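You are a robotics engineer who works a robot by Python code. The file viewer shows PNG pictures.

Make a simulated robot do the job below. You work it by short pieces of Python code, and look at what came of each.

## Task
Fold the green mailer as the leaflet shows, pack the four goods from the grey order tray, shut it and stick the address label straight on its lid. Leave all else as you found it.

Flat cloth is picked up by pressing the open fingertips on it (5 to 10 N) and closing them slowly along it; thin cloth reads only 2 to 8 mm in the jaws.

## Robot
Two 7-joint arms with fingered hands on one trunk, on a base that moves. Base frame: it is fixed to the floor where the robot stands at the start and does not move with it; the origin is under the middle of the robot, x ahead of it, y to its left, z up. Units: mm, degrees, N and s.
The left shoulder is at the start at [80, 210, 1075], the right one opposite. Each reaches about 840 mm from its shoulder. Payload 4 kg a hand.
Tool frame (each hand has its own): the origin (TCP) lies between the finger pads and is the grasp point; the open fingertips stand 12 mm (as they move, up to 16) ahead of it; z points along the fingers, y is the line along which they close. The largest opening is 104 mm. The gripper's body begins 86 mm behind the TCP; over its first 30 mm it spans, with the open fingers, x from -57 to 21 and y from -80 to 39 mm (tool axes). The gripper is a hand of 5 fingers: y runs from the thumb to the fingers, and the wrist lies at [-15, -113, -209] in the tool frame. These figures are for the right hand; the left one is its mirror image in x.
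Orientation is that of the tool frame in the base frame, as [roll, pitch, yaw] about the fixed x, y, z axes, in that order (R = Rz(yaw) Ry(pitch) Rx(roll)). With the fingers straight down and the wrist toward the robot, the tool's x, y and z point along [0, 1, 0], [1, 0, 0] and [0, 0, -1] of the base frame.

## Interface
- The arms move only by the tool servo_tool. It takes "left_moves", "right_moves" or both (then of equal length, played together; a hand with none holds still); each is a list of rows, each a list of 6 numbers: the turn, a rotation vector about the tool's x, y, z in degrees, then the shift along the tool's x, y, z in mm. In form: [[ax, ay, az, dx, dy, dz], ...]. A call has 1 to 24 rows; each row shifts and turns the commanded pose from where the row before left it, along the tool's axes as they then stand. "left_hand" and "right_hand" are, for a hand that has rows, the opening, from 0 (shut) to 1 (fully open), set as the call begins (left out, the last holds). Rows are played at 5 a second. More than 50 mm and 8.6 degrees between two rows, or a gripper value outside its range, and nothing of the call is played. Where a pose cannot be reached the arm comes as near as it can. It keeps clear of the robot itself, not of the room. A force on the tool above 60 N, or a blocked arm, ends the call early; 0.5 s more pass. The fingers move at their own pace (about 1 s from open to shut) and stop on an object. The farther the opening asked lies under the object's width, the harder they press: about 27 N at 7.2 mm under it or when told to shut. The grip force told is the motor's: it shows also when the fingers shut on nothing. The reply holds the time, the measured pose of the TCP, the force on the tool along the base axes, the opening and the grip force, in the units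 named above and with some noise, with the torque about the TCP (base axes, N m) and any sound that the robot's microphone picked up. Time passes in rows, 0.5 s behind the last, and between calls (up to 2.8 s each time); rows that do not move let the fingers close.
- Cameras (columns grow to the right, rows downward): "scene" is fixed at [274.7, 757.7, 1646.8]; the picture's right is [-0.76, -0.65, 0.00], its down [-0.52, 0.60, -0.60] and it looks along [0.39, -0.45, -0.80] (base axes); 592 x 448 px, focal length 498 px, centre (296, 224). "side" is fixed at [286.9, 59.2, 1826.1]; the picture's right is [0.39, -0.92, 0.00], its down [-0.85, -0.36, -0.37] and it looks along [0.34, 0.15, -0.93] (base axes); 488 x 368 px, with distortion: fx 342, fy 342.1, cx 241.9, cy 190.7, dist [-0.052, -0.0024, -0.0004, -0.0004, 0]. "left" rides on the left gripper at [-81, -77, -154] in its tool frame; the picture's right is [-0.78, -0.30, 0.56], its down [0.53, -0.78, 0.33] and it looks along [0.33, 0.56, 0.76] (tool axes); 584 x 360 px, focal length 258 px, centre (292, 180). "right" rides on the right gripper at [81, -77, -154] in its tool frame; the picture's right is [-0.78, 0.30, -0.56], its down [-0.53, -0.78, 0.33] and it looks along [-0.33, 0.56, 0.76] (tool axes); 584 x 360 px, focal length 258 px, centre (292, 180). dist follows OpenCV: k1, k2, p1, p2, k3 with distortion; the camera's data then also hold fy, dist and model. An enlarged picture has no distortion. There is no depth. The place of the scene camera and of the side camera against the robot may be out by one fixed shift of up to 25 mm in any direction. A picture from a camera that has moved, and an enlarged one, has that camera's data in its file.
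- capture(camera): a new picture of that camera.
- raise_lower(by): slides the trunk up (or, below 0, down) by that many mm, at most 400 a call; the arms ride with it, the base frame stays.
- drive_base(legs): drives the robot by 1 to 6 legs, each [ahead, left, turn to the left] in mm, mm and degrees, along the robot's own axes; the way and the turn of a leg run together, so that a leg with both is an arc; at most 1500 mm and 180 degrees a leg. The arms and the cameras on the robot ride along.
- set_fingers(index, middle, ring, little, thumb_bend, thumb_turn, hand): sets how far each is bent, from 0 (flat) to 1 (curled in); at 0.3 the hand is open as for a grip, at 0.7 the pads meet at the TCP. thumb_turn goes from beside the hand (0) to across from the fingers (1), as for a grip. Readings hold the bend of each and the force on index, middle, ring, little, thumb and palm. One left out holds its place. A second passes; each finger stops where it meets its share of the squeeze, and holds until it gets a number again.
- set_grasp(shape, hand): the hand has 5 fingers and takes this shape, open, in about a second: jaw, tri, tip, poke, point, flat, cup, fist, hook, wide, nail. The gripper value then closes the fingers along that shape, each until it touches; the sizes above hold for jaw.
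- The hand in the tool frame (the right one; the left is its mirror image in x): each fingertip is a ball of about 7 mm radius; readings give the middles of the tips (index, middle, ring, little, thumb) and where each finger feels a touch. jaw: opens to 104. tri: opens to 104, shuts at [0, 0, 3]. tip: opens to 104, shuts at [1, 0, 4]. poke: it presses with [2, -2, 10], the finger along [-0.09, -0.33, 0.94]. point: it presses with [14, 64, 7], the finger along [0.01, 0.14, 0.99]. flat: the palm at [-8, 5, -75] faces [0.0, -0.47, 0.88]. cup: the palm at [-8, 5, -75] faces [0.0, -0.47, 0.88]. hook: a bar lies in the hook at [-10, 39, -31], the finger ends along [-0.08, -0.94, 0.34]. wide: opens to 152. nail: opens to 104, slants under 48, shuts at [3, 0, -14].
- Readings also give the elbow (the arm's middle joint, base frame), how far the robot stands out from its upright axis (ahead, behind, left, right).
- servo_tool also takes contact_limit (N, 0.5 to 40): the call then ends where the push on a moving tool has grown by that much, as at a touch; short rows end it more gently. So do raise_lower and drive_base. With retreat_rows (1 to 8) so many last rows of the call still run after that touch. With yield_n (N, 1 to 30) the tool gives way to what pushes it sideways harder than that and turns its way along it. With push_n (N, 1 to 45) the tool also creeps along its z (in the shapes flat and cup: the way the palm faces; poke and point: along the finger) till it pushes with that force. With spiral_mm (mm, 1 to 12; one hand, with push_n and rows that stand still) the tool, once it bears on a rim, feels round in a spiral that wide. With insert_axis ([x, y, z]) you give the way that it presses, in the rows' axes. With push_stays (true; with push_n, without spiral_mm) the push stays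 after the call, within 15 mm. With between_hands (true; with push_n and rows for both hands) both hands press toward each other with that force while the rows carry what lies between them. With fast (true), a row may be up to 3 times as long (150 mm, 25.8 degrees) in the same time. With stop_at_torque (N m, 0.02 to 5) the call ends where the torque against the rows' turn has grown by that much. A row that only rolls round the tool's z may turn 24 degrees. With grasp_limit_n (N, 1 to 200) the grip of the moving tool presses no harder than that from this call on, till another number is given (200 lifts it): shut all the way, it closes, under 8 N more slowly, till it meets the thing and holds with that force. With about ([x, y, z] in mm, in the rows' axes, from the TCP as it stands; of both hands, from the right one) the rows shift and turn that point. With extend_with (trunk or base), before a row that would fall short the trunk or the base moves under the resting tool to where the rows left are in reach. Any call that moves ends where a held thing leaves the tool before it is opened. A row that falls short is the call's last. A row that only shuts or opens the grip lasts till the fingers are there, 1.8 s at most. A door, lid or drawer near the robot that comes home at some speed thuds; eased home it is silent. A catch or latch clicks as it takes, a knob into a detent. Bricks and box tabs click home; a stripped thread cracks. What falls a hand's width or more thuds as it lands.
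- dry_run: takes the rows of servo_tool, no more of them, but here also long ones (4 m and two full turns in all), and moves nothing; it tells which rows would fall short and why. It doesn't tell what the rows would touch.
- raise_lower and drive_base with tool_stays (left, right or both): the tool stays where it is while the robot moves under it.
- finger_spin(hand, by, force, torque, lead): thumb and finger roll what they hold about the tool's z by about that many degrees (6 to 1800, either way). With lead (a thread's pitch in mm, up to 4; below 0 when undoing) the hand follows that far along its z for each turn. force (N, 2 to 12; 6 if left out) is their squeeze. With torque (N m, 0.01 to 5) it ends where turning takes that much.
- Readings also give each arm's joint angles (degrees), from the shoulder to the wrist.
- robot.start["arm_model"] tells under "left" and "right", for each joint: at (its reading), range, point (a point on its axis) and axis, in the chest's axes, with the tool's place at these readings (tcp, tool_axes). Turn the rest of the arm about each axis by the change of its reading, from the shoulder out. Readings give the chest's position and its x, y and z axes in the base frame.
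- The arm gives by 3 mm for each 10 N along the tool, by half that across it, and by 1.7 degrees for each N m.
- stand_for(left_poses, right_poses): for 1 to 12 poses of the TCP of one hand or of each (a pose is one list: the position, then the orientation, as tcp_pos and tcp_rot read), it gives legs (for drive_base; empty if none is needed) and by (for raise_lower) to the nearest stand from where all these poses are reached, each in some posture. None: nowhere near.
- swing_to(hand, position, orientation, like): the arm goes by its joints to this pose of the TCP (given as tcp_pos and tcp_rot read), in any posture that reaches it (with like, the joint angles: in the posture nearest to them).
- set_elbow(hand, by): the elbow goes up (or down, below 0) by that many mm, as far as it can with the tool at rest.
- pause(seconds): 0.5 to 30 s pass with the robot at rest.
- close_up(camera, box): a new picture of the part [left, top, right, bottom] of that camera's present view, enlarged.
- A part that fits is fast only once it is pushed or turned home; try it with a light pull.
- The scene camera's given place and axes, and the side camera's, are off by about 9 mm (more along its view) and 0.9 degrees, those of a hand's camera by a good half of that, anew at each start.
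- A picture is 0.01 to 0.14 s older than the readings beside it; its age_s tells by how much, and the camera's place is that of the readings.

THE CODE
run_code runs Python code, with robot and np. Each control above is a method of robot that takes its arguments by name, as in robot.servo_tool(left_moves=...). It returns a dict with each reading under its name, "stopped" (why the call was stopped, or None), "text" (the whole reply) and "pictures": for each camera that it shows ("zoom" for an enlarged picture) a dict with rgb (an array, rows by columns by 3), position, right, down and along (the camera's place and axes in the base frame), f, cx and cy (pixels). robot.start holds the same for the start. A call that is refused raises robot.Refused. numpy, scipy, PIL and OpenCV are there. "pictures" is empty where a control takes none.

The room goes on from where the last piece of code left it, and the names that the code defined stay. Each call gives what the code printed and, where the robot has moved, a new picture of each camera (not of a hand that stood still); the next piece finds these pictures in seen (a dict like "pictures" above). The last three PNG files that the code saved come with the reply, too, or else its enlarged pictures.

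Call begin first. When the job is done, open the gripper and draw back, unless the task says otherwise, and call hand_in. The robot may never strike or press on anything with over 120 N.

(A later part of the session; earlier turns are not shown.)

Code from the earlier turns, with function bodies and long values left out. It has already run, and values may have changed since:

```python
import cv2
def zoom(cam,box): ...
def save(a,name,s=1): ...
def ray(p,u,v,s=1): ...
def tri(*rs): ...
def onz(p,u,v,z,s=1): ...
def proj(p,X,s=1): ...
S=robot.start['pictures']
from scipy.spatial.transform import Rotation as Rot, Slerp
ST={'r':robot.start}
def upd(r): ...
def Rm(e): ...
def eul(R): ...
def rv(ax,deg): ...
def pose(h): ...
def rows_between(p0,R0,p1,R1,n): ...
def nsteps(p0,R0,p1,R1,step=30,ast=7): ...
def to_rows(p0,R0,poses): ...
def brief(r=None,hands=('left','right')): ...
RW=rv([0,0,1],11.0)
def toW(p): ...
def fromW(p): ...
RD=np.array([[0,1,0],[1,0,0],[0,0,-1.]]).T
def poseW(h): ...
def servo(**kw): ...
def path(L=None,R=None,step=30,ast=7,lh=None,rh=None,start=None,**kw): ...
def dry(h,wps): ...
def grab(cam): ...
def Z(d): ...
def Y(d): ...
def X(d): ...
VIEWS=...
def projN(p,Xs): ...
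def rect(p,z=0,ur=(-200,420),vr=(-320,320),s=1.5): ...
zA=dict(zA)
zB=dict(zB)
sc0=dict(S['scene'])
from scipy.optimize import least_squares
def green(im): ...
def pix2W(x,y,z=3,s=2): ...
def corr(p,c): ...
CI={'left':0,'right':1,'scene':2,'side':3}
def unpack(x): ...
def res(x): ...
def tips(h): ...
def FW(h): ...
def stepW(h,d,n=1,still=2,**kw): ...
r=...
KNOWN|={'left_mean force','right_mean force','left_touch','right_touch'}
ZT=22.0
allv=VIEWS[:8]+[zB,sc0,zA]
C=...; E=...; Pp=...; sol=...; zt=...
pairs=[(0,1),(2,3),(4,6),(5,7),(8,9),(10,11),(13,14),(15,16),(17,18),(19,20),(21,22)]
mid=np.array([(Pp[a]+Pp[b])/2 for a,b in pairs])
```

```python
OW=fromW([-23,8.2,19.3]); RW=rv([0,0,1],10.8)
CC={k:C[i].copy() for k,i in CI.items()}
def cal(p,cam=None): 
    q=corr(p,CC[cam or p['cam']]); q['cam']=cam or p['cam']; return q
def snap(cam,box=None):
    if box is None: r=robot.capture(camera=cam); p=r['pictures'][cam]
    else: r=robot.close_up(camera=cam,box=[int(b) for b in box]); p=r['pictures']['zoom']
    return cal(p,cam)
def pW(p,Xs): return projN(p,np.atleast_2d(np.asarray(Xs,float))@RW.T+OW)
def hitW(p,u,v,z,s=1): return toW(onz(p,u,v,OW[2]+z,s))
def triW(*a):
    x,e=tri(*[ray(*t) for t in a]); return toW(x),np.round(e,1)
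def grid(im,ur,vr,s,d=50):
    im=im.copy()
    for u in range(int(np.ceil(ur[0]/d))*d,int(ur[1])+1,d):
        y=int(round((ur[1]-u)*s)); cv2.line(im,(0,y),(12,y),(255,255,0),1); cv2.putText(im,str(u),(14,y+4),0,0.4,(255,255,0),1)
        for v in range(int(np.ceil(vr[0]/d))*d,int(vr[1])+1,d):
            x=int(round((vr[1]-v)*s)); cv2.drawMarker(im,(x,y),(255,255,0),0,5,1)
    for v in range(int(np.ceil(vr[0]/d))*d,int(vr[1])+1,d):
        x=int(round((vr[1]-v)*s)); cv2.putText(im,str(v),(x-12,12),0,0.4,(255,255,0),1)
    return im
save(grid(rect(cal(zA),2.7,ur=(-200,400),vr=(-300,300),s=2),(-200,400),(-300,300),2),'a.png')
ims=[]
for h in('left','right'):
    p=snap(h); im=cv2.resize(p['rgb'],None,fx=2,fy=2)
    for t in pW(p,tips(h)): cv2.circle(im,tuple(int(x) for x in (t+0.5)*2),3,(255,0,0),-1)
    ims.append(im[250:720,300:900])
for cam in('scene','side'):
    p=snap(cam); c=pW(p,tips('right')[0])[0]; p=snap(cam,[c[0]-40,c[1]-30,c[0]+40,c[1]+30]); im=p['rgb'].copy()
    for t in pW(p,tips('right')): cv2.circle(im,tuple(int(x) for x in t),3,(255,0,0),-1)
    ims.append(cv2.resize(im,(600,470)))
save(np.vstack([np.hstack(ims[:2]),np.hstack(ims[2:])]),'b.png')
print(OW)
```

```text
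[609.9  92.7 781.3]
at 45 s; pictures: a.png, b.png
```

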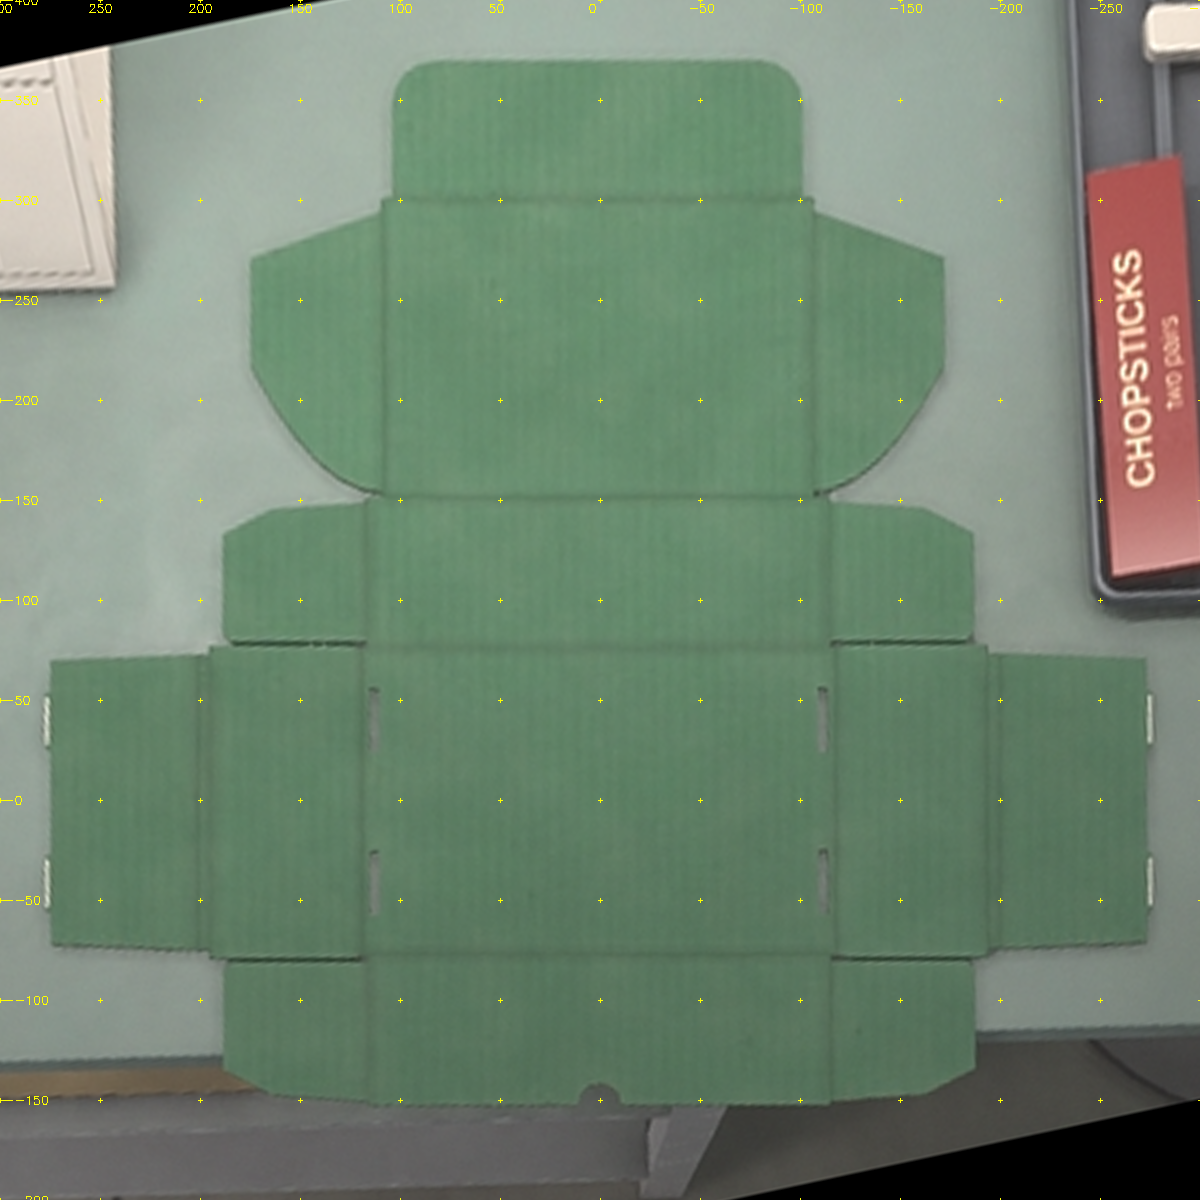

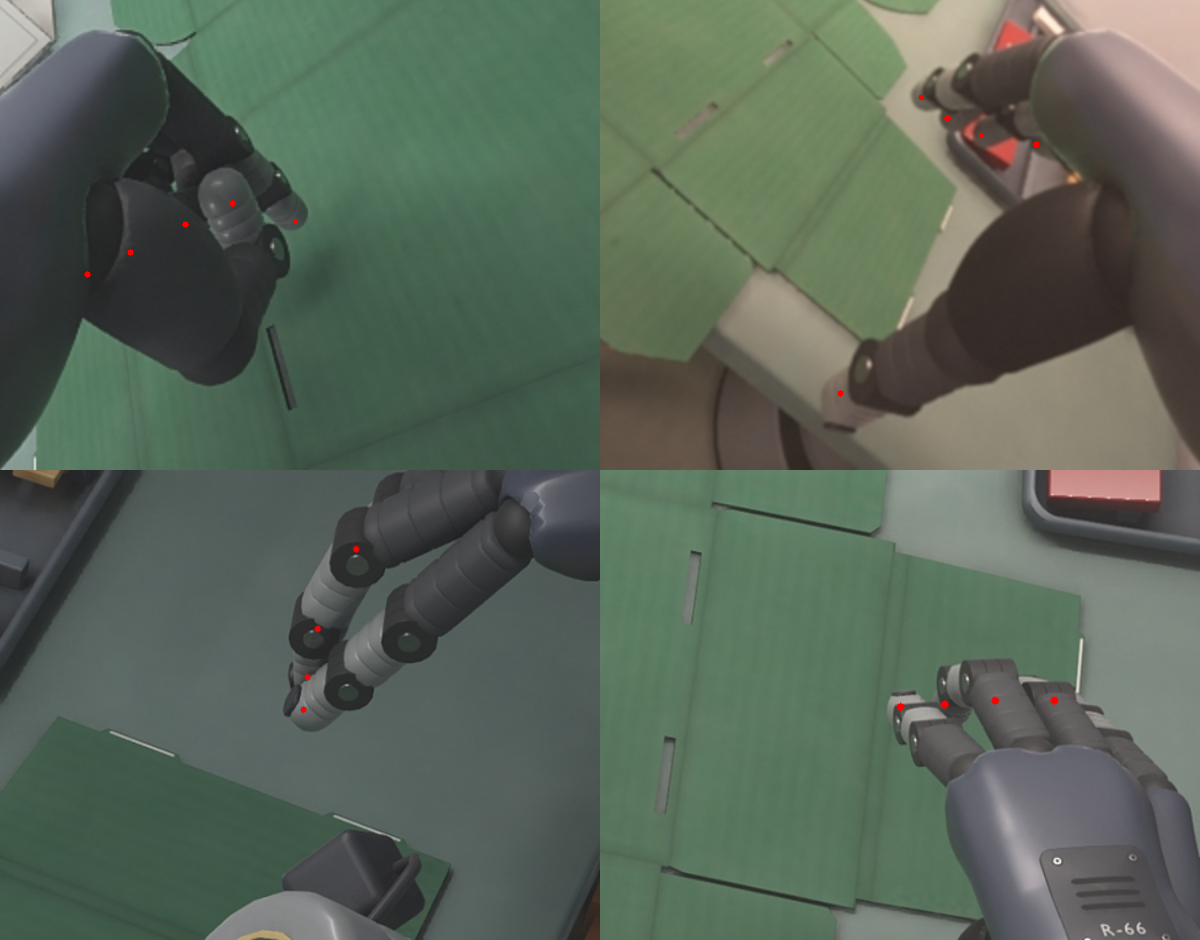

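```python
def Rax(z,x=None,y=None):
    z=np.array(z,float);z/=np.linalg.norm(z)
    if x is not None:
        x=np.array(x,float);x-=z*(x@z);x/=np.linalg.norm(x);y=np.cross(z,x)
    else:
        y=np.array(y,float);y-=z*(y@z);y/=np.linalg.norm(y);x=np.cross(y,z)
    return np.array([x,y,z]).T
def go(h,p,R=None,**kw): return path(**{('L' if h=='left' else 'R'):[(p,R)]},**kw)
go('left',(-60,280,160),RD)
Rh=Rax((0.5,0.85,0),x=(-0.25,0.1,1))
print(dry('right',[((-60,-60,300),Rh)]))
```

```text
right hand would fall short: row 1 (row 1: joint 1, 7 at its end (1 is at the shoulder); short by 12.0 mm and 5.0 degrees; another posture of the arm reaches the last pose; with extend_with the robot looks for a place from which the rows are in reach)
right fingertips at the last pose, as now bent (base frame): [[614.0, 8.0, 1101.0], [620.0, 7.0, 1085.0], [623.0, 2.0, 1068.0], [618.0, -17.0, 1053.0], [509.0, 44.0, 1065.0]]
at 48 s; pictures: scene, left, side
```

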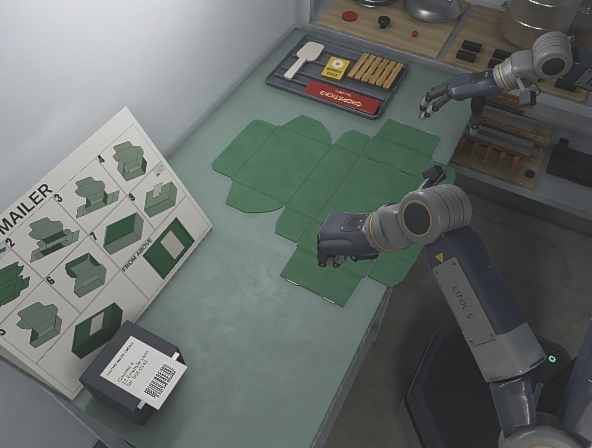

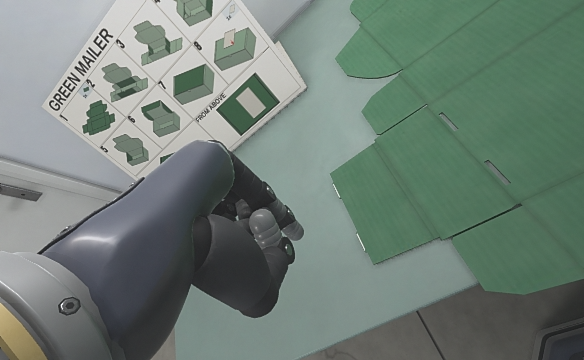

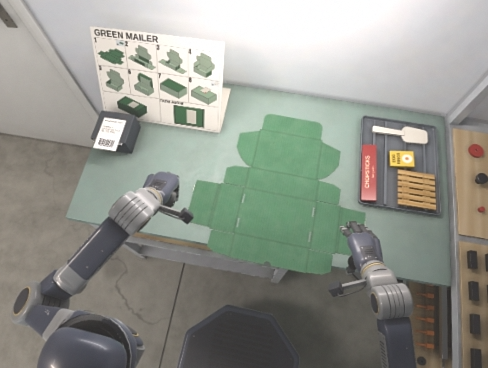

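```python
AM=robot.start['arm_model']
def _rot(ax,a):
    c,s_=np.cos(a),np.sin(a);x,y,z=ax;K=np.array([[0,-z,y],[z,0,-x],[-y,x,0]]);return np.eye(3)+s_*K+(1-c)*K@K
ARM={h:dict(at=np.array(AM[h]['at']),rg=np.array(AM[h]['range']),pt=np.array(AM[h]['point']),ax=np.array([np.array(a)/np.linalg.norm(a) for a in AM[h]['axis']]),tcp=np.array(AM[h]['tcp']),TA=np.array(AM[h]['tool_axes']).T) for h in('left','right')}
def fk(h,q):
    A=ARM[h];R=np.eye(3);t=np.zeros(3);pts=[];axs=[]
    for i in range(7):
        pts.append(R@A['pt'][i]+t);axs.append(R@A['ax'][i])
        Ri=_rot(A['ax'][i],np.radians(q[i]-A['at'][i])); t=t+R@(A['pt'][i]-Ri@A['pt'][i]); R=R@Ri
    return R@A['tcp']+t,R@A['TA'],np.array(pts),np.array(axs)
def chest(dz=0,du=0,dv=0):
    r=ST['r']; return toW(r['chest position'])+[du,dv,dz],RW.T@np.array(r['chest axes']).T
def ik(h,pWd,RWd,q0,ch=None,it=60,w=0.0):
    c,Rc=ch or chest(); p=Rc.T@(np.array(pWd)-c);R=Rc.T@RWd; q=np.array(q0,float);rg=ARM[h]['rg'];mid=rg.mean(1);hw=(rg[:,1]-rg[:,0])/2
    for k in range(it):
        pp,RR,pts,axs=fk(h,q); e=np.r_[(p-pp)/300,Rot.from_matrix(R@RR.T).as_rotvec()]
        J=np.vstack([np.cross(axs,pp-pts).T/300,axs.T])
        Ji=J.T@np.linalg.inv(J@J.T+1e-3*np.eye(6)); dq=Ji@e
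        if w: dq+=(np.eye(7)-np.linalg.pinv(J)@J)@(-w*((q-mid)/hw)**5)
        m=np.abs(dq).max(); 
        if m>0.4: dq*=0.4/m
        q=np.clip(q+np.degrees(dq),rg[:,0],rg[:,1])
        if np.linalg.norm(e)<1e-4 and m<2e-3: break
    pp,RR,pts,_=fk(h,q); err=np.linalg.norm(p-pp)+np.degrees(np.linalg.norm(Rot.from_matrix(R@RR.T).as_rotvec()))*3
    return q,err,np.minimum(q-rg[:,0],rg[:,1]-q).min(),c+Rc@pts[3]
rng=np.random.default_rng(0)
def iks(h,p,R,ch=None,n=14,show=True):
    out=[]
    for k in range(n):
        rg=ARM[h]['rg']; q0=ST['r'][h+'_joint angles'] if k==0 else rng.uniform(rg[:,0]*0.7,rg[:,1]*0.7)
        q,e,m,el=ik(h,p,R,q0,ch,w=0.3)
        if e<2 and not any(np.abs(q-o[0]).max()<25 for o in out): out.append((q,m,el,k))
    out.sort(key=lambda o:-o[1])
    if show:
        for q,m,el,k in out[:4]: print('  ',np.round(q).astype(int),'margin',round(m),'elbow',el.round(),'cur' if k==0 else '')
        if not out: print('   none')
    return out
for h in('left','right'):
    p,R,_,_=fk(h,ST['r'][h+'_joint angles']); c,Rc=chest(); print(c+Rc@p,poseW(h)[0],np.degrees(Rot.from_matrix((Rc@R).T@poseW(h)[1]).as_rotvec()))
print(chest())
iks('right',(-60,-60,300),Rh)
iks('right',(0,-200,40),RD)
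iks('right',(0,-150,40),Rax((0,1,-0.3),x=(0,0,1)))
iks('right',(-160,-100,40),Y(-28)@RD)
```

```text
[-61.3 281.  163.3] [-59.9 280.8 161.2] [ 0.2 -0.  -0.1]
[ -86.8 -198.   111.4] [ -86.2 -198.1  111.2] [0.1 0.1 0. ]
(array([-505.5,   24.5,  442.4]), array([[ 1., -0.,  0.],
       [ 0.,  1.,  0.],
       [-0., -0.,  1.]]))
   [ -55  -28   39  123 -129    2 -136] margin 24 elbow [-524. -304.  184.] 
   [-65 -32  44 123 103   5  -3] margin 24 elbow [-511. -336.  196.] 
   [-24 -20  18 123  82 -16   6] margin 24 elbow [-541. -230.  168.] 
   [-54 -27  38 123  63  -2  32] margin 24 elbow [-526. -300.  183.] 
   [-55  43  94  97 -17 -65 -48] margin 50 elbow [-327.   -4.  225.] 
   [ 52  16 -56  97   9 -69   7] margin 46 elbow [-395. -252.  151.] cur
   [ 24  11 -21  97   5 -70  -2] margin 45 elbow [-395. -207.  144.] 
   [-27  12  38  97   0 -70 -13] margin 45 elbow [-389. -152.  146.] 
   [ 53  18 -37  58  93 -70 -23] margin 45 elbow [-389. -255.  153.] cur
   [ 23  16   8  58  77 -79 -24] margin 36 elbow [-368. -207.  149.] 
   [  67   51 -115   58   -6   45  129] margin 32 elbow [-351. -412.  261.] 
   [  5  18  35  58  68 -84 -26] margin 31 elbow [-350. -181.  152.] 
   [ -32  -38   -5  115  111   37 -102] margin 28 elbow [-595. -295.  218.] 
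   [-21 -39 -10 115 -69 -31  73] margin 27 elbow [-615. -263.  221.] 
   [ 23 -48 -22 115  -2  -5 -16] margin 18 elbow [-647. -101.  255.] 
   [ 26 -49 -23 115  23  -6 -42] margin 17 elbow [-645.  -88.  259.]
at 48 s; pictures: none, as the robot has not moved
```

```python
Rh=Rax((0.15,1,-0.15),x=(-0.1,0.1,1))
t=dry('right',[((-20,-160,220),RD),((30,-60,230),Rh)]);print(t)
if t.startswith('every'):
    r=path(R=[((-20,-160,220),RD),((30,-60,230),Rh)]); brief(r,['right'])
```

```text
every row is in reach
right fingertips at the last pose, as now bent (base frame): [[707.0, 47.0, 1022.0], [710.0, 46.0, 1006.0], [713.0, 40.0, 990.0], [713.0, 19.0, 977.0], [592.0, 39.0, 1003.0]]
R W [ 30.6 -59.8 231.2] rot [142.2 -79.3 130.7] F [-0.6  0.6 -0.7] w 103.9 ff [0.0, 0.0, 0.0, 0.0, 0.0, 0.0] j [52, 15, -49, 93, 86, -49, 9]
at 51 s; pictures: scene, right, side
```

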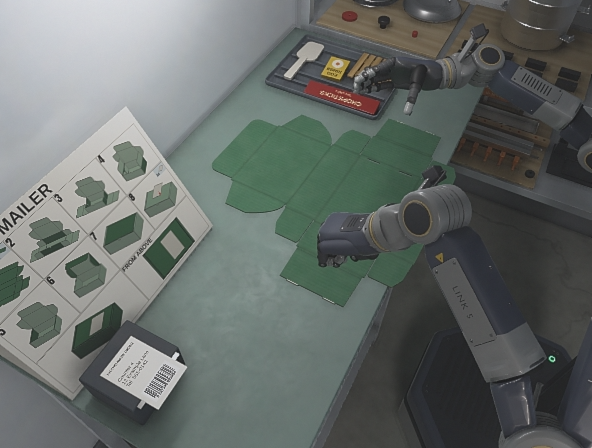

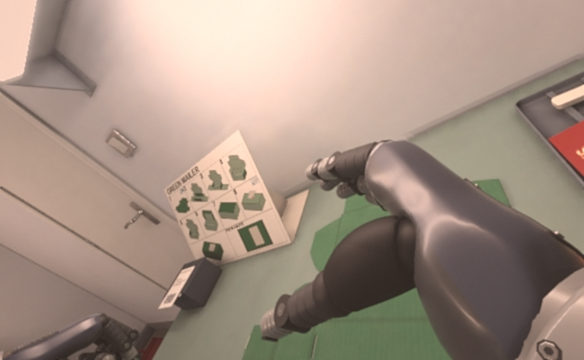

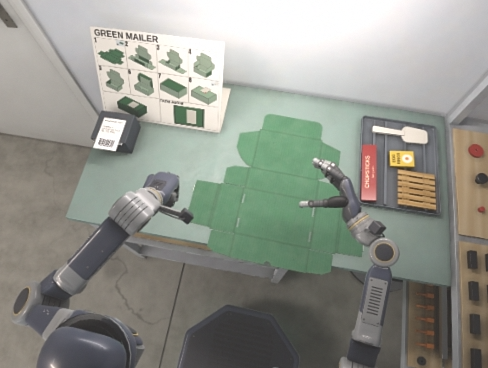

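```python
def toolview(h,cam='side',x0=8,yr=(-130,130),zr=(-200,40),s=1.8):
    p,R=poseW(h); pc=cal(S[cam],cam)
    cs=pW(pc,[p+R@[x0,y,z] for y in yr for z in zr]); b=[*cs.min(0),*cs.max(0)]
    q=snap(cam,[max(0,b[0]),max(0,b[1]),b[2]+1,b[3]+1])
    ys=yr[0]+np.arange(int((yr[1]-yr[0])*s))/s; zs=zr[0]+np.arange(int((zr[1]-zr[0])*s))/s
    Zz,Yy=np.meshgrid(zs,ys,indexing='ij'); Xs=np.stack([np.full_like(Yy,x0),Yy,Zz],-1)@R.T+p
    m=projN(q,Xs@RW.T+OW).astype(np.float32); im=cv2.remap(np.ascontiguousarray(q['rgb']),m[...,0],m[...,1],cv2.INTER_CUBIC)
    im=np.clip(255*(im/255.)**0.7,0,255).astype(np.uint8)
    for y in range(-120,130,20):
        for z in range(-200,41,20):
            cv2.drawMarker(im,(int((y-yr[0])*s),int((z-zr[0])*s)),(255,255,0) if y%100 and z%100 else (255,0,0),0,3,1)
    for t in ST['r'][h+'_fingertips']: cv2.circle(im,(int((t[1]-yr[0])*s),int((t[2]-zr[0])*s)),2,(0,255,255),-1)
    return im
FD=[];ims=[]
for b,tb,tt in [(0,0,1),(0.15,0.15,1),(0.3,0.3,1),(0.5,0.5,1),(0.7,0.0,0.5),(0.85,0,0),(1,0.3,0),(0,0.7,1),(0,1,1)]:
    r=upd(robot.set_fingers(index=b,middle=b,ring=b,little=b,thumb_bend=tb,thumb_turn=tt,hand='right')); r=upd(robot.pause(seconds=0.7))
    print(r['right_bend'],r['right_fingertips']); FD.append((r['right_bend'],r['right_fingertips']))
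    ims.append(toolview('right'))
save(np.vstack([np.hstack(ims[i:i+3]) for i in(0,3,6)]),'a.png')
```

```text
[0.12, 0.0, 0.0, 0.0, 0.03, 0.97] [[10.2, 81.7, -10.3], [-10.9, 106.4, -19.9], [-32.5, 98.3, -23.4], [-53.4, 76.0, -37.1], [2.0, -78.6, -8.7]]
[0.15, 0.15, 0.15, 0.16, 0.13, 1.0] [[9.2, 80.1, -7.8], [-10.8, 84.8, -3.7], [-29.7, 81.4, -8.6], [-47.5, 67.1, -26.5], [1.6, -71.5, -3.6]]
[0.31, 0.3, 0.3, 0.3, 0.3, 0.97] [[6.7, 56.7, 2.6], [-12.0, 58.2, 4.1], [-28.9, 60.1, -0.4], [-42.7, 58.6, -19.1], [0.2, -59.4, 2.3]]
[0.35, 0.5, 0.5, 0.49, 0.48, 1.0] [[7.7, 49.9, 4.5], [-11.1, 33.5, 3.7], [-28.3, 34.0, -0.3], [-43.3, 35.5, -12.3], [-0.2, -34.2, 2.4]]
[0.7, 0.7, 0.7, 0.7, 0.03, 0.48] [[5.5, 7.6, 4.0], [-11.0, 7.5, 4.2], [-28.1, 7.8, 0.2], [-42.9, 9.9, -12.6], [71.9, -72.3, -29.9]]
[0.83, 0.85, 0.85, 0.84, 0.0, 0.05] [[3.9, -15.4, -20.6], [-10.2, -13.8, -28.0], [-24.1, -16.2, -31.8], [-34.3, -14.2, -33.4], [107.4, -47.3, -89.9]]
[0.96, 1.0, 1.0, 0.95, 0.34, 0.03] [[3.4, -11.4, -51.2], [-10.1, -7.5, -58.7], [-23.8, -9.7, -63.5], [-29.8, -14.4, -58.3], [107.7, -28.1, -80.5]]
[0.58, 0.62, 0.7, 0.67, 0.76, 0.19] [[7.6, 31.5, -8.5], [-9.3, 26.9, -9.0], [-26.9, 19.2, -15.5], [-41.6, 17.2, -16.3], [77.4, -3.4, -27.0]]
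[0.09, 0.14, 0.18, 0.0, 1.0, 0.23] [[11.0, 87.7, -18.3], [-9.6, 87.1, -8.6], [-31.1, 77.2, -13.3], [-52.8, 75.8, -37.3], [32.6, 37.5, -41.0]]
at 69 s; pictures: scene, right, side, a.png
```

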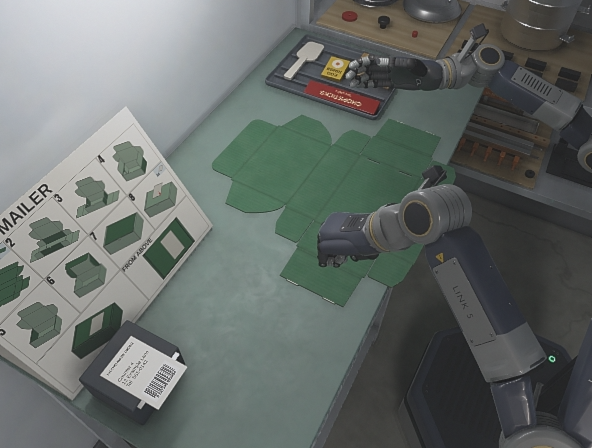

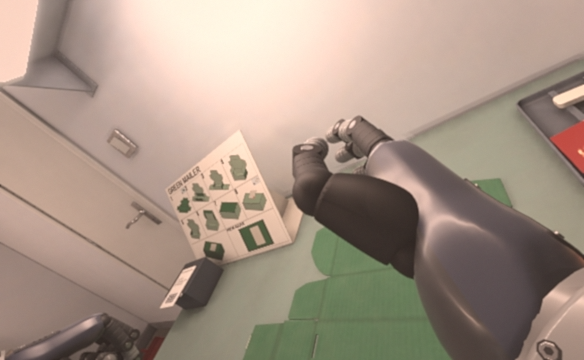

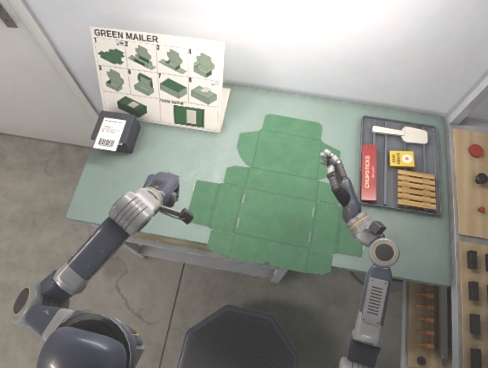

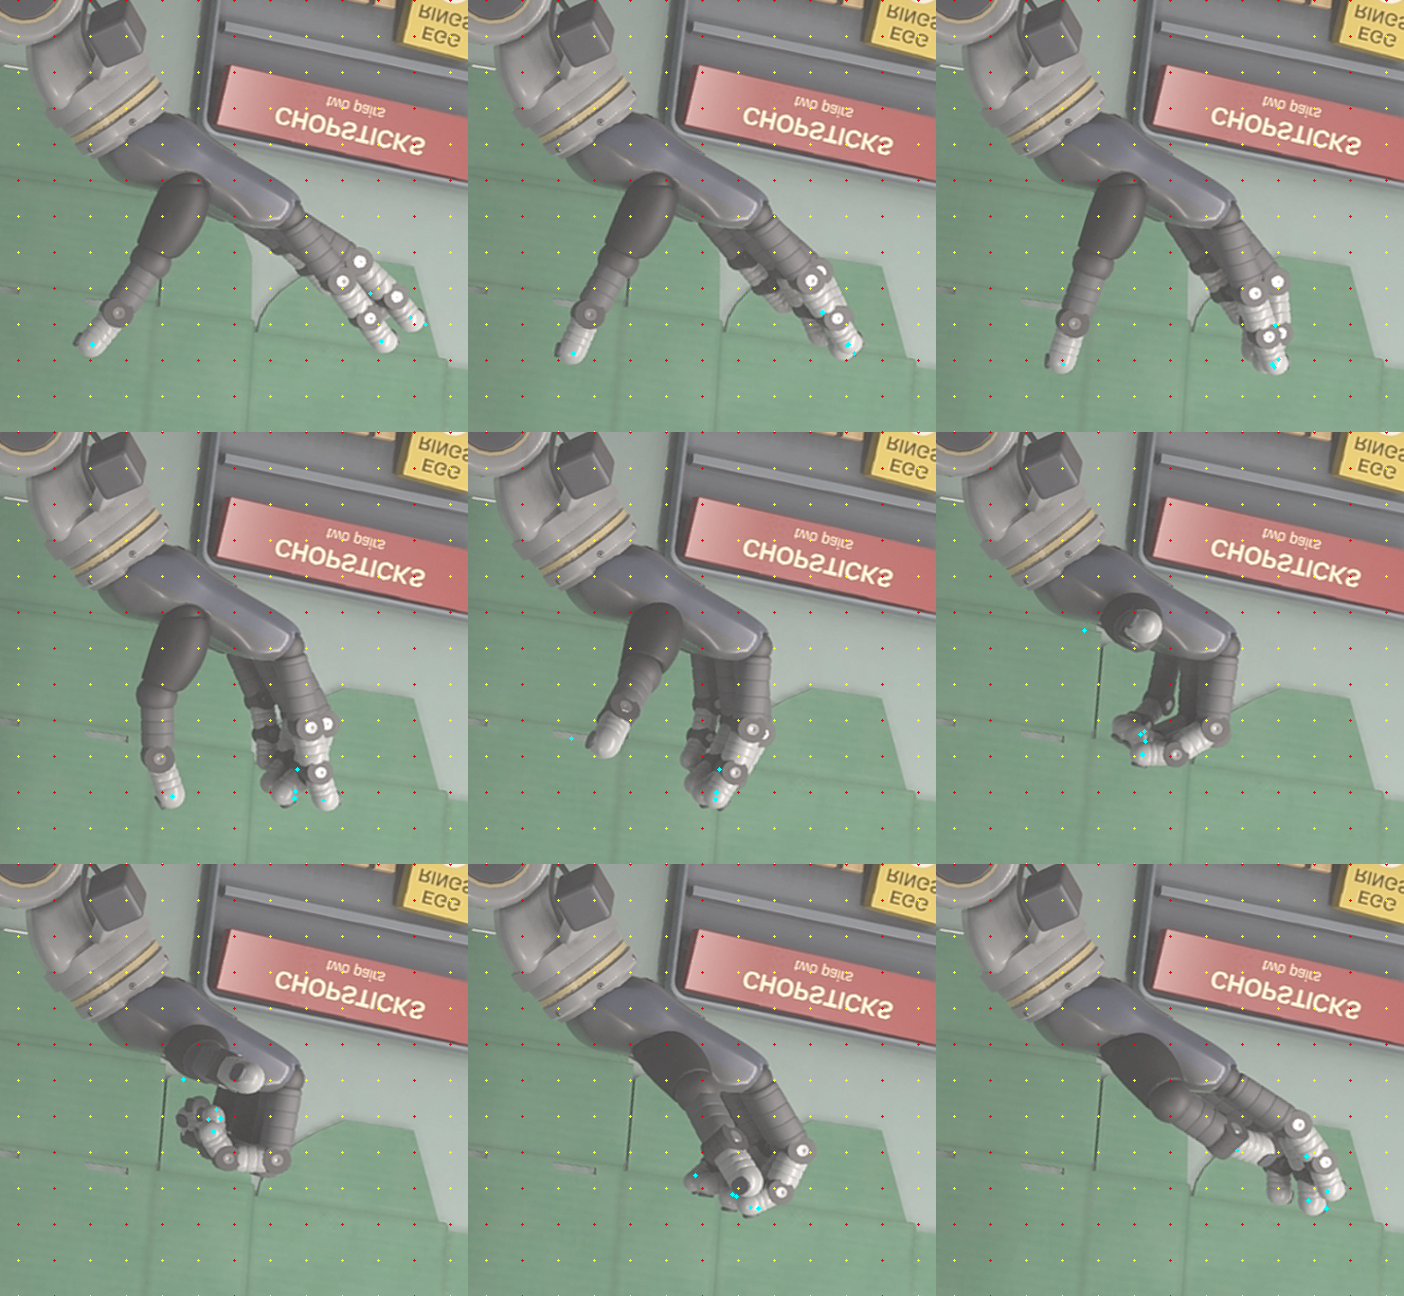

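```python
ims=[]
def hold(h,val,n=6,**kw): return servo(**{h+'_moves':[[0]*6]*n,h+'_hand':val},**kw)
for sh,val in [('jaw',None),('nail',0.4),('nail',0.15),('nail',0.0),('point',None),('poke',None),('hook',None),('flat',None),('wide',None)]:
    if sh!=ST['r']['right_shape'] or sh=='jaw': r=upd(robot.set_grasp(shape=sh,hand='right'))
    if val is not None: r=hold('right',val)
    r=upd(robot.pause(seconds=1.0))
    print(sh,val,r['right_gripper_width'],r['right_bend'],r['right_fingertips']); FD.append((r['right_bend'],r['right_fingertips']))
    ims.append(toolview('right'))
    if sh=='nail' and val==0.4: nz=toolview('right',x0=3,yr=(-45,45),zr=(-50,25),s=10)
save(np.vstack([np.hstack(ims[i:i+3]) for i in(0,3,6)]),'a.png'); save(nz,'b.png')
```

```text
jaw None 102.9 [0.31, 0.3, 0.3, 0.31, 0.3, 0.97] [[6.1, 56.9, 2.7], [-10.3, 59.5, 4.6], [-28.1, 59.8, 0.5], [-42.7, 55.6, -19.4], [0.1, -60.0, 2.0]]
nail 0.4 42.1 [0.63, 0.93, 0.95, 0.96, 0.42, 1.0] [[0.5, 28.4, -14.4], [-9.5, -4.3, -47.2], [-25.4, -8.2, -54.0], [-37.0, -8.1, -61.2], [0.4, -28.9, -15.8]]
nail 0.15 15.8 [0.73, 0.93, 0.95, 0.96, 0.5, 1.0] [[2.8, 14.5, -14.1], [-9.5, -4.3, -47.2], [-24.8, -7.1, -55.7], [-35.8, -8.3, -62.3], [2.9, -16.4, -15.5]]
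nail 0.0 0.2 [0.77, 1.0, 1.0, 1.0, 0.51, 1.0] [[4.9, 3.3, -13.7], [-8.7, -1.8, -59.3], [-24.9, -3.7, -64.2], [-37.1, -5.0, -71.0], [2.9, -7.4, -14.7]]
point None 95.9 [0.29, 1.0, 1.0, 1.0, 0.98, 0.87] [[13.8, 61.7, -0.2], [-10.6, -6.3, -57.3], [-24.9, -10.6, -61.0], [-37.1, -10.1, -66.4], [17.7, 29.4, -27.2]]
poke None 0.0 [0.71, 0.93, 0.95, 0.96, 1.0, 1.0] [[2.2, 0.2, 2.8], [-9.2, -2.8, -47.1], [-24.9, -7.1, -54.7], [-36.7, -7.9, -62.0], [6.7, -3.3, -40.7]]
hook None 40.0 [0.59, 0.52, 0.58, 0.67, 0.78, 0.14] [[8.3, 32.9, -15.9], [-9.2, 36.9, -10.1], [-29.1, 30.8, -16.0], [-46.1, 21.7, -30.9], [49.2, 46.8, -41.9]]
flat None 0.3 [0.0, 0.0, 0.0, 0.0, 0.7, 0.0] [[12.1, 96.2, -25.1], [-10.9, 106.4, -19.7], [-33.2, 98.1, -24.4], [-55.4, 76.4, -36.4], [41.3, 55.6, -47.4]]
wide None 152.0 [0.14, 0.16, 0.12, 0.0, 0.0, 1.0] [[5.5, 81.9, -15.1], [-9.3, 84.5, -13.9], [-26.8, 84.0, -17.3], [-45.4, 78.3, -37.9], [-0.7, -83.6, -15.3]]
at 93 s; pictures: scene, right, side, a.png, b.png
```

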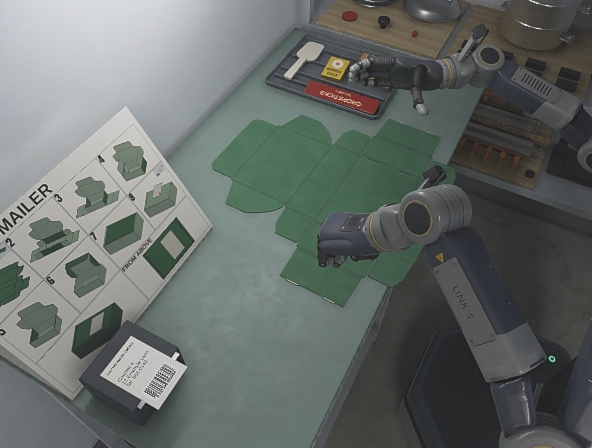

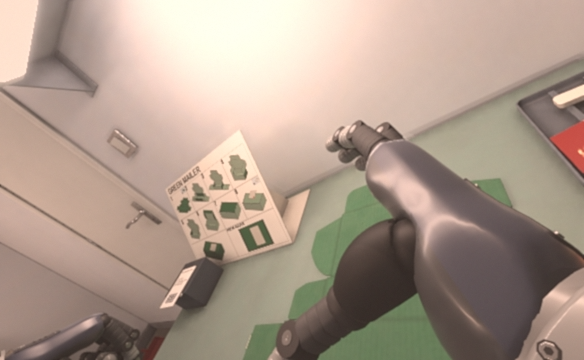

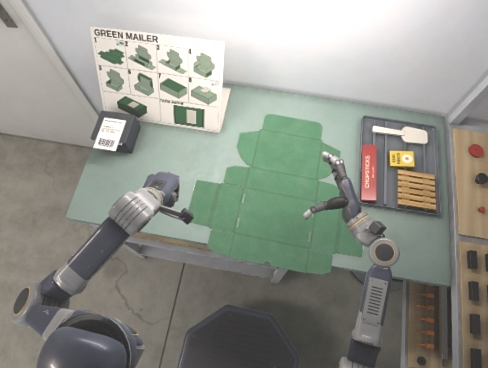

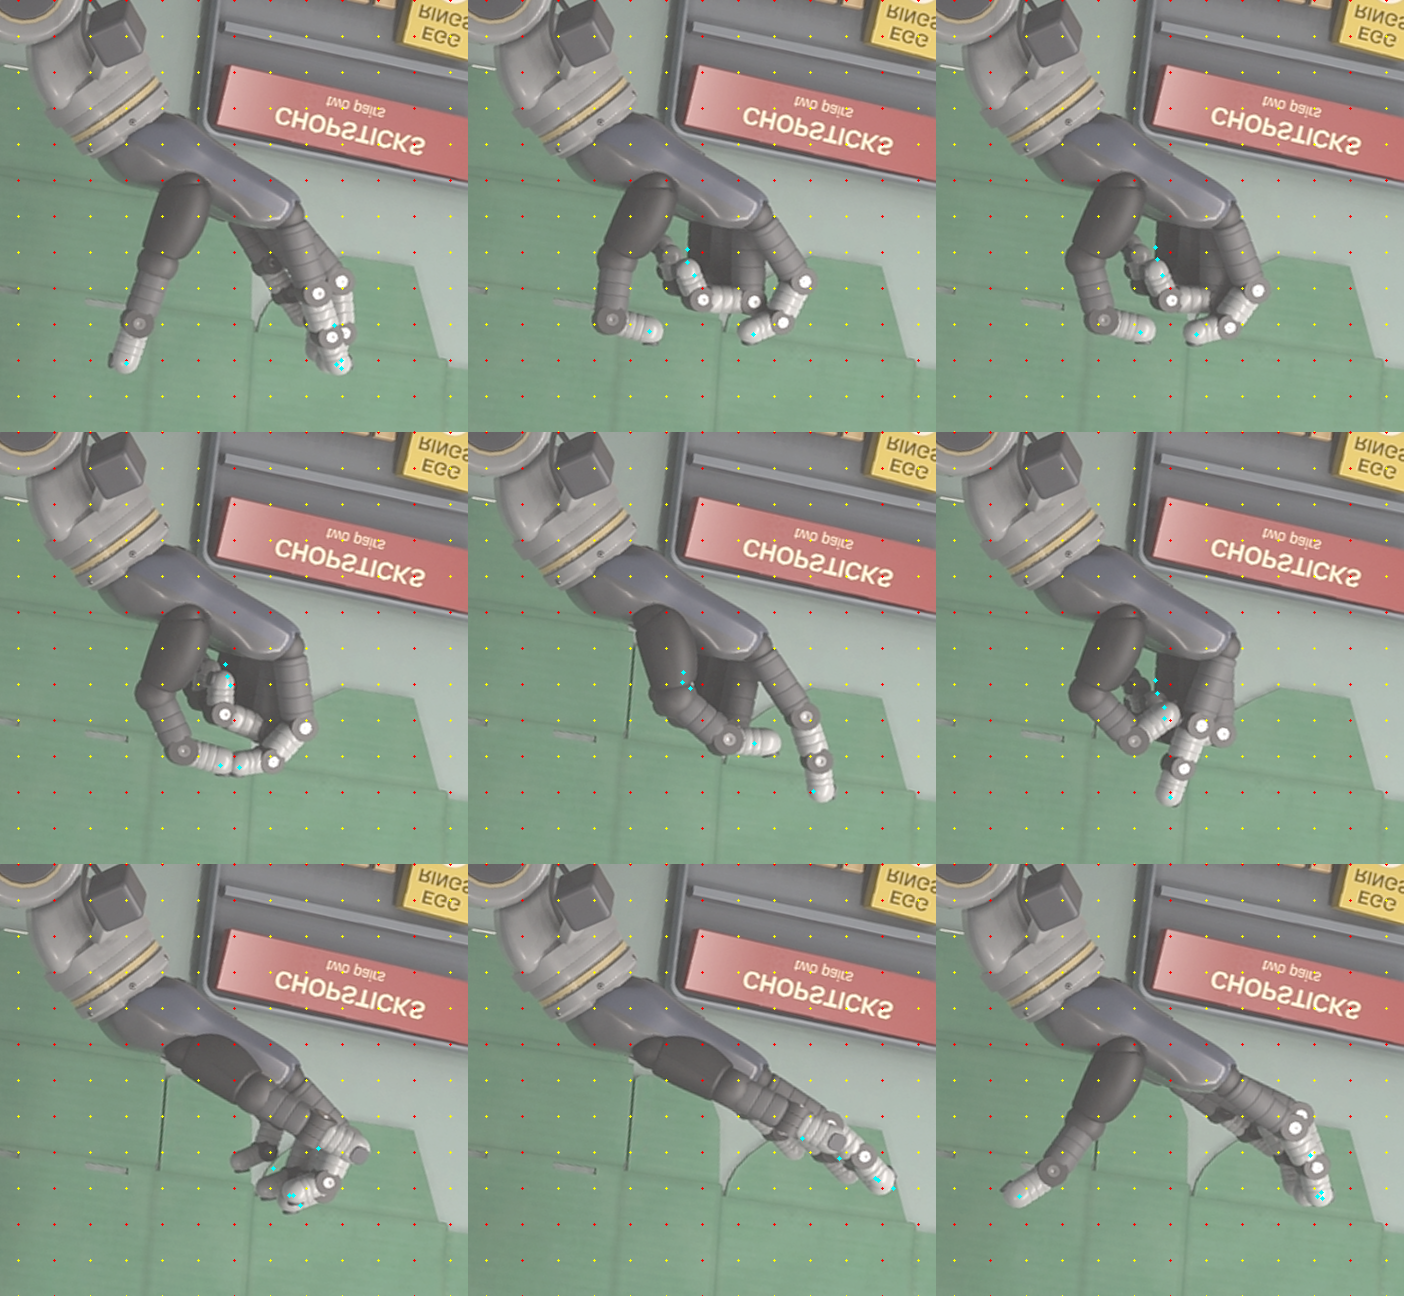

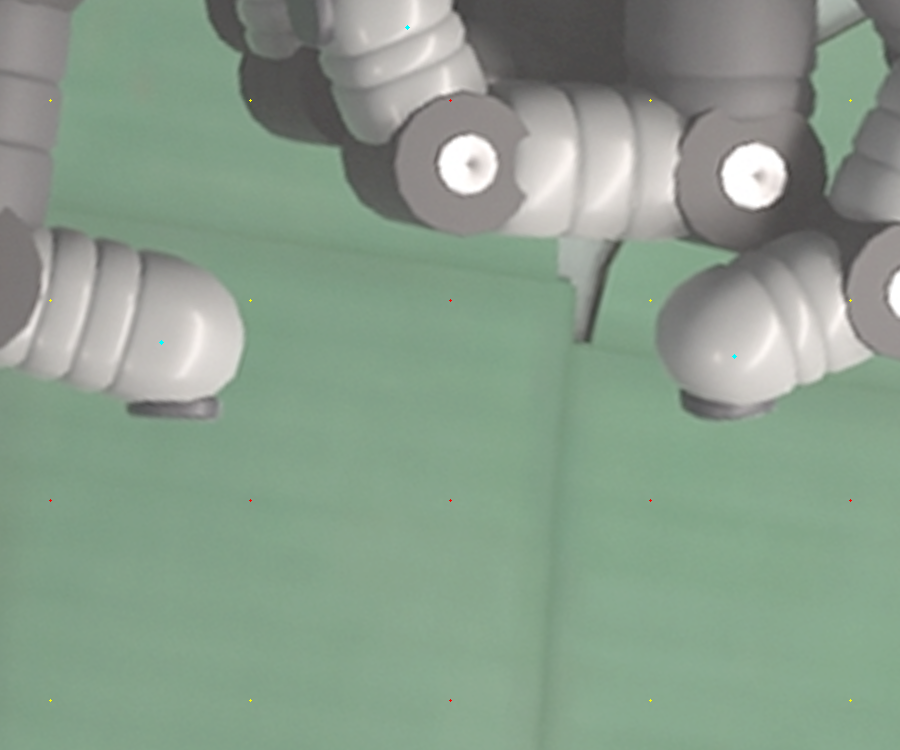

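```python
def mir(P): return [(u,-v) for u,v in P]
PAN={}
def addp(n,par,hp,ax,poly): PAN[n]=dict(par=par,hp=np.array([*hp,0.]) if hp else None,ax=np.array([*ax,0.]) if ax else None,poly=np.array([(u,v,0.) for u,v in poly]))
addp('base',None,None,None,[(-77,-117.5),(76,-117.5),(76,117.5),(-77,117.5)])
addp('F','base',(-77,0),(0,1),[(-77,-115),(-77,115),(-152,115),(-152,-115)])
addp('B','base',(76,0),(0,-1),[(76,-115),(76,115),(152,115),(152,-115)])
addp('lid','B',(152,0),(0,-1),[(152,-107),(152,107),(300,107),(300,-107)])
addp('T','lid',(300,0),(0,-1),[(300,-102),(300,102),(352,102),(364,96),(370,84),(370,-84),(364,-96),(352,-102)])
for sn,sg in(('L',1),('R',-1)):
    m=(lambda P:P) if sg>0 else mir
    addp('eF'+sn,'F',(0,115*sg),(sg,0),m([(-80,115),(-80,187),(-134,187),(-147,163),(-150,115)]))
    addp('eB'+sn,'B',(0,115*sg),(sg,0),m([(80,115),(80,187),(133,187),(146,163),(149,115)]))
    addp('S'+sn,'base',(0,117.5*sg),(sg,0),m([(-78,117.5),(77,117.5),(77,194),(-78,194)]))
    addp('P'+sn,'S'+sn,(0,194*sg),(sg,0),m([(-74,194),(73,194),(73,200),(-74,200)]))
    addp('I'+sn,'P'+sn,(0,200*sg),(sg,0),m([(-74,200),(73,200),(70.5,274),(-72,274)]))
    addp('D'+sn,'lid',(0,107*sg),(sg,0),m([(153,107),(157,125),(172,146),(192,161),(214,173),(271,173),(294,107)]))
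BOX=dict(u=0.,v=0.,yaw=0.,z=1.4)
def panT(b):
    T={}
    for n,P in PAN.items():
        if P['par'] is None: T[n]=(Z(b['yaw'])@Y(b.get('pitch',0))@X(b.get('roll',0)),np.array([b['u'],b['v'],b['z']]))
        else:
            R,t=T[P['par']]; Ri=_rot(P['ax'],np.radians(b.get(n,0))); T[n]=(R@Ri,t+R@(P['hp']-Ri@P['hp']))
    return T
def polys(b):
    T=panT(b); return {n:PAN[n]['poly']@T[n][0].T+T[n][1] for n in PAN}
def ppt(b,n,u,v,w=0):
    R,t=panT(b)[n]; return R@np.array([u,v,w],float)+t
def overlay(p,b,s=1,only=None,col=(255,255,0)):
    im=cv2.resize(p['rgb'],None,fx=s,fy=s,interpolation=cv2.INTER_CUBIC)
    im=np.clip(255*(im/255.)**0.8,0,255).astype(np.uint8)
    if b is not None:
      for n,P in polys(b).items():
        if only and n not in only: continue
        q=(pW(p,P)+0.5)*s-0.5
        if q.min()<-3000: continue
        for i in range(len(q)):
            a,c=q[i],q[(i+1)%len(q)]; N=max(2,int(np.linalg.norm(c-a)/7))
            for t in np.linspace(0,1,min(N,400)):
                x,y=a+(c-a)*t
                if 0<=x<im.shape[1]-1 and 0<=y<im.shape[0]-1: im[int(round(y)),int(round(x))]=col
    return im
def roi(cam,c,half):
    pc=cal(S[cam],cam); cs=pW(pc,[np.array(c)+np.array([a,b_,d])*half for a in(-1,1) for b_ in(-1,1) for d in(-1,1)])
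    H,Wd=S[cam]['rgb'].shape[:2]
    return snap(cam,[max(0,cs[:,0].min()),max(0,cs[:,1].min()),min(Wd,cs[:,0].max()),min(H,cs[:,1].max())])
LAST={}
def look(b=None,c=(20,0,40),half=(130,200,40),s=1.6,name='a.png',only=None):
    a=roi('scene',c,np.array(half)); d=roi('side',c,np.array(half)); LAST['scene']=a;LAST['side']=d;LAST['s']=(s,s*448/372)
    i1=overlay(a,b,s,only); i2=overlay(d,b,s*448/372,only); h=min(i1.shape[0],i2.shape[0])
    save(np.hstack([i1[:h],i2[:h]]),name); LAST['w']=i1.shape[1]
def at(pt,p,R): return (np.array(p,float)-R@np.array(pt,float),R)
def mx(pt): return np.array([-pt[0],pt[1],pt[2]])
MID_FLAT=np.array([-10.9,106.4,-19.7])
upd(robot.set_grasp(shape='flat',hand='right'))
Rr=Z(20)@Y(-15)@RD
w=[((-20,-200,230),RD),at(MID_FLAT,(-150,-70,120),Rr),at(MID_FLAT,(-180,-55,30),Rr)]
print(dry('right',w+[at(MID_FLAT,(-175,-50,-16),Rr),at(MID_FLAT,(-137,-40,-16),Rr)]))
iks('right',*at(MID_FLAT,(-175,-50,-16),Rr))
Rl=Z(-60)@RD
print(dry('left',[((30,60,100),Rl),((30,60,15),Rl)]))
```

```text
every row is in reach
right fingertips at the last pose, as now bent (base frame): [[462.0, 43.0, 764.0], [483.0, 28.0, 762.0], [485.0, 5.0, 762.0], [476.0, -26.0, 769.0], [400.0, 51.0, 772.0]]
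   [-11 -49  -9 104 -22  -4  15] margin 17 elbow [-662. -235.  262.] 
   [ -4 -50  -9 104  43  -5 -55] margin 16 elbow [-669. -206.  265.] 
   [  3 -51  -9 104  64 -10 -80] margin 15 elbow [-672. -176.  269.] cur
   [  16  -52   -9  104 -109   20   84] margin 14 elbow [-668. -119.  276.] 
every row is in reach
left fingertips at the last pose, as now bent (base frame): [[627.0, 154.0, 791.0], [632.0, 165.0, 842.0], [643.0, 178.0, 850.0], [650.0, 187.0, 856.0], [622.0, 154.0, 836.0]]
at 94 s; pictures: scene, right, side
```

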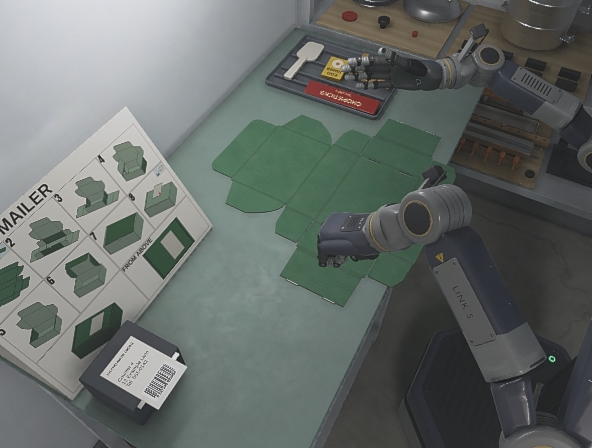

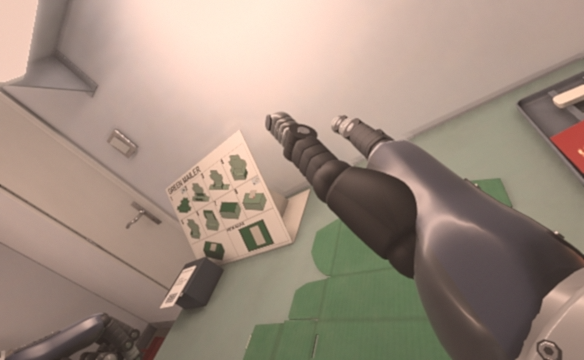

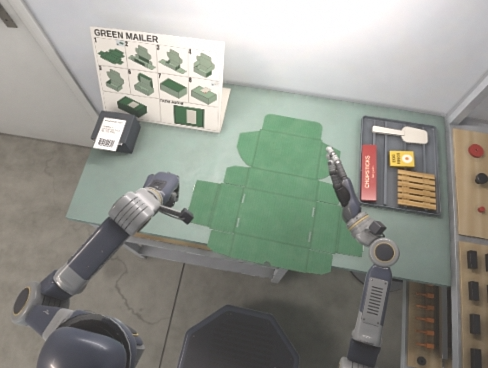

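```python
r=path(R=w+[at(MID_FLAT,(-175,-50,-16),Rr)]); brief(r,['right']); print(tips('right'))
r=path(L=[((30,60,100),Rl),((30,60,20),Rl)]); 
r=servo(left_moves=[[0]*6]*8,push_n=8,push_stays=True); brief(r,['left']); print(tips('left')[0]); print(r['text'][-300:])
look(BOX)
```

```text
R W [-268.7  -72.1  -64.3] rot [165.1   0.  121. ] F [ 0.5 -0.1 -0.3] w 0.0 ff [0.0, 0.0, 0.0, 0.1, 0.0, 0.0] j [-5, -50, -9, 104, 33, -5, -44]
[[-191.9  -31.7  -16.9]
 [-173.5  -49.3  -18.9]
 [-174.3  -73.6  -16.6]
 [-191.  -101.6  -12.8]
 [-242.7  -19.8   -4.1]]
extra {'left_still pressing with': 8}
L W [29.7 59.4 11.6] rot [179.7   0.2  40.9] F [-0.7 -0.8  7.3] w 0.0 ff [7.6, 0.0, 0.0, 0.1, 0.0, 0.1] j [30, 52, -84, 68, 69, -47, -28]
[28.5 57.9  8. ]
 turn about the tool's z of: [70.0, -160.0]
trunk travel left (down, up): [-599.0, 241.0]
robot x, y, heading: [111.9, 21.5, 11.1]
stands out: [603.0, 270.0, 419.0, 290.0]
chest position: [107.6, 20.6, 1223.9]
chest axes: [[0.9817, 0.1906, -0.0008], [-0.1906, 0.9817, 0.0002], [0.0008, -0.0001, 1.0]]
at 107 s; pictures: scene, right, left, side, a.png
```

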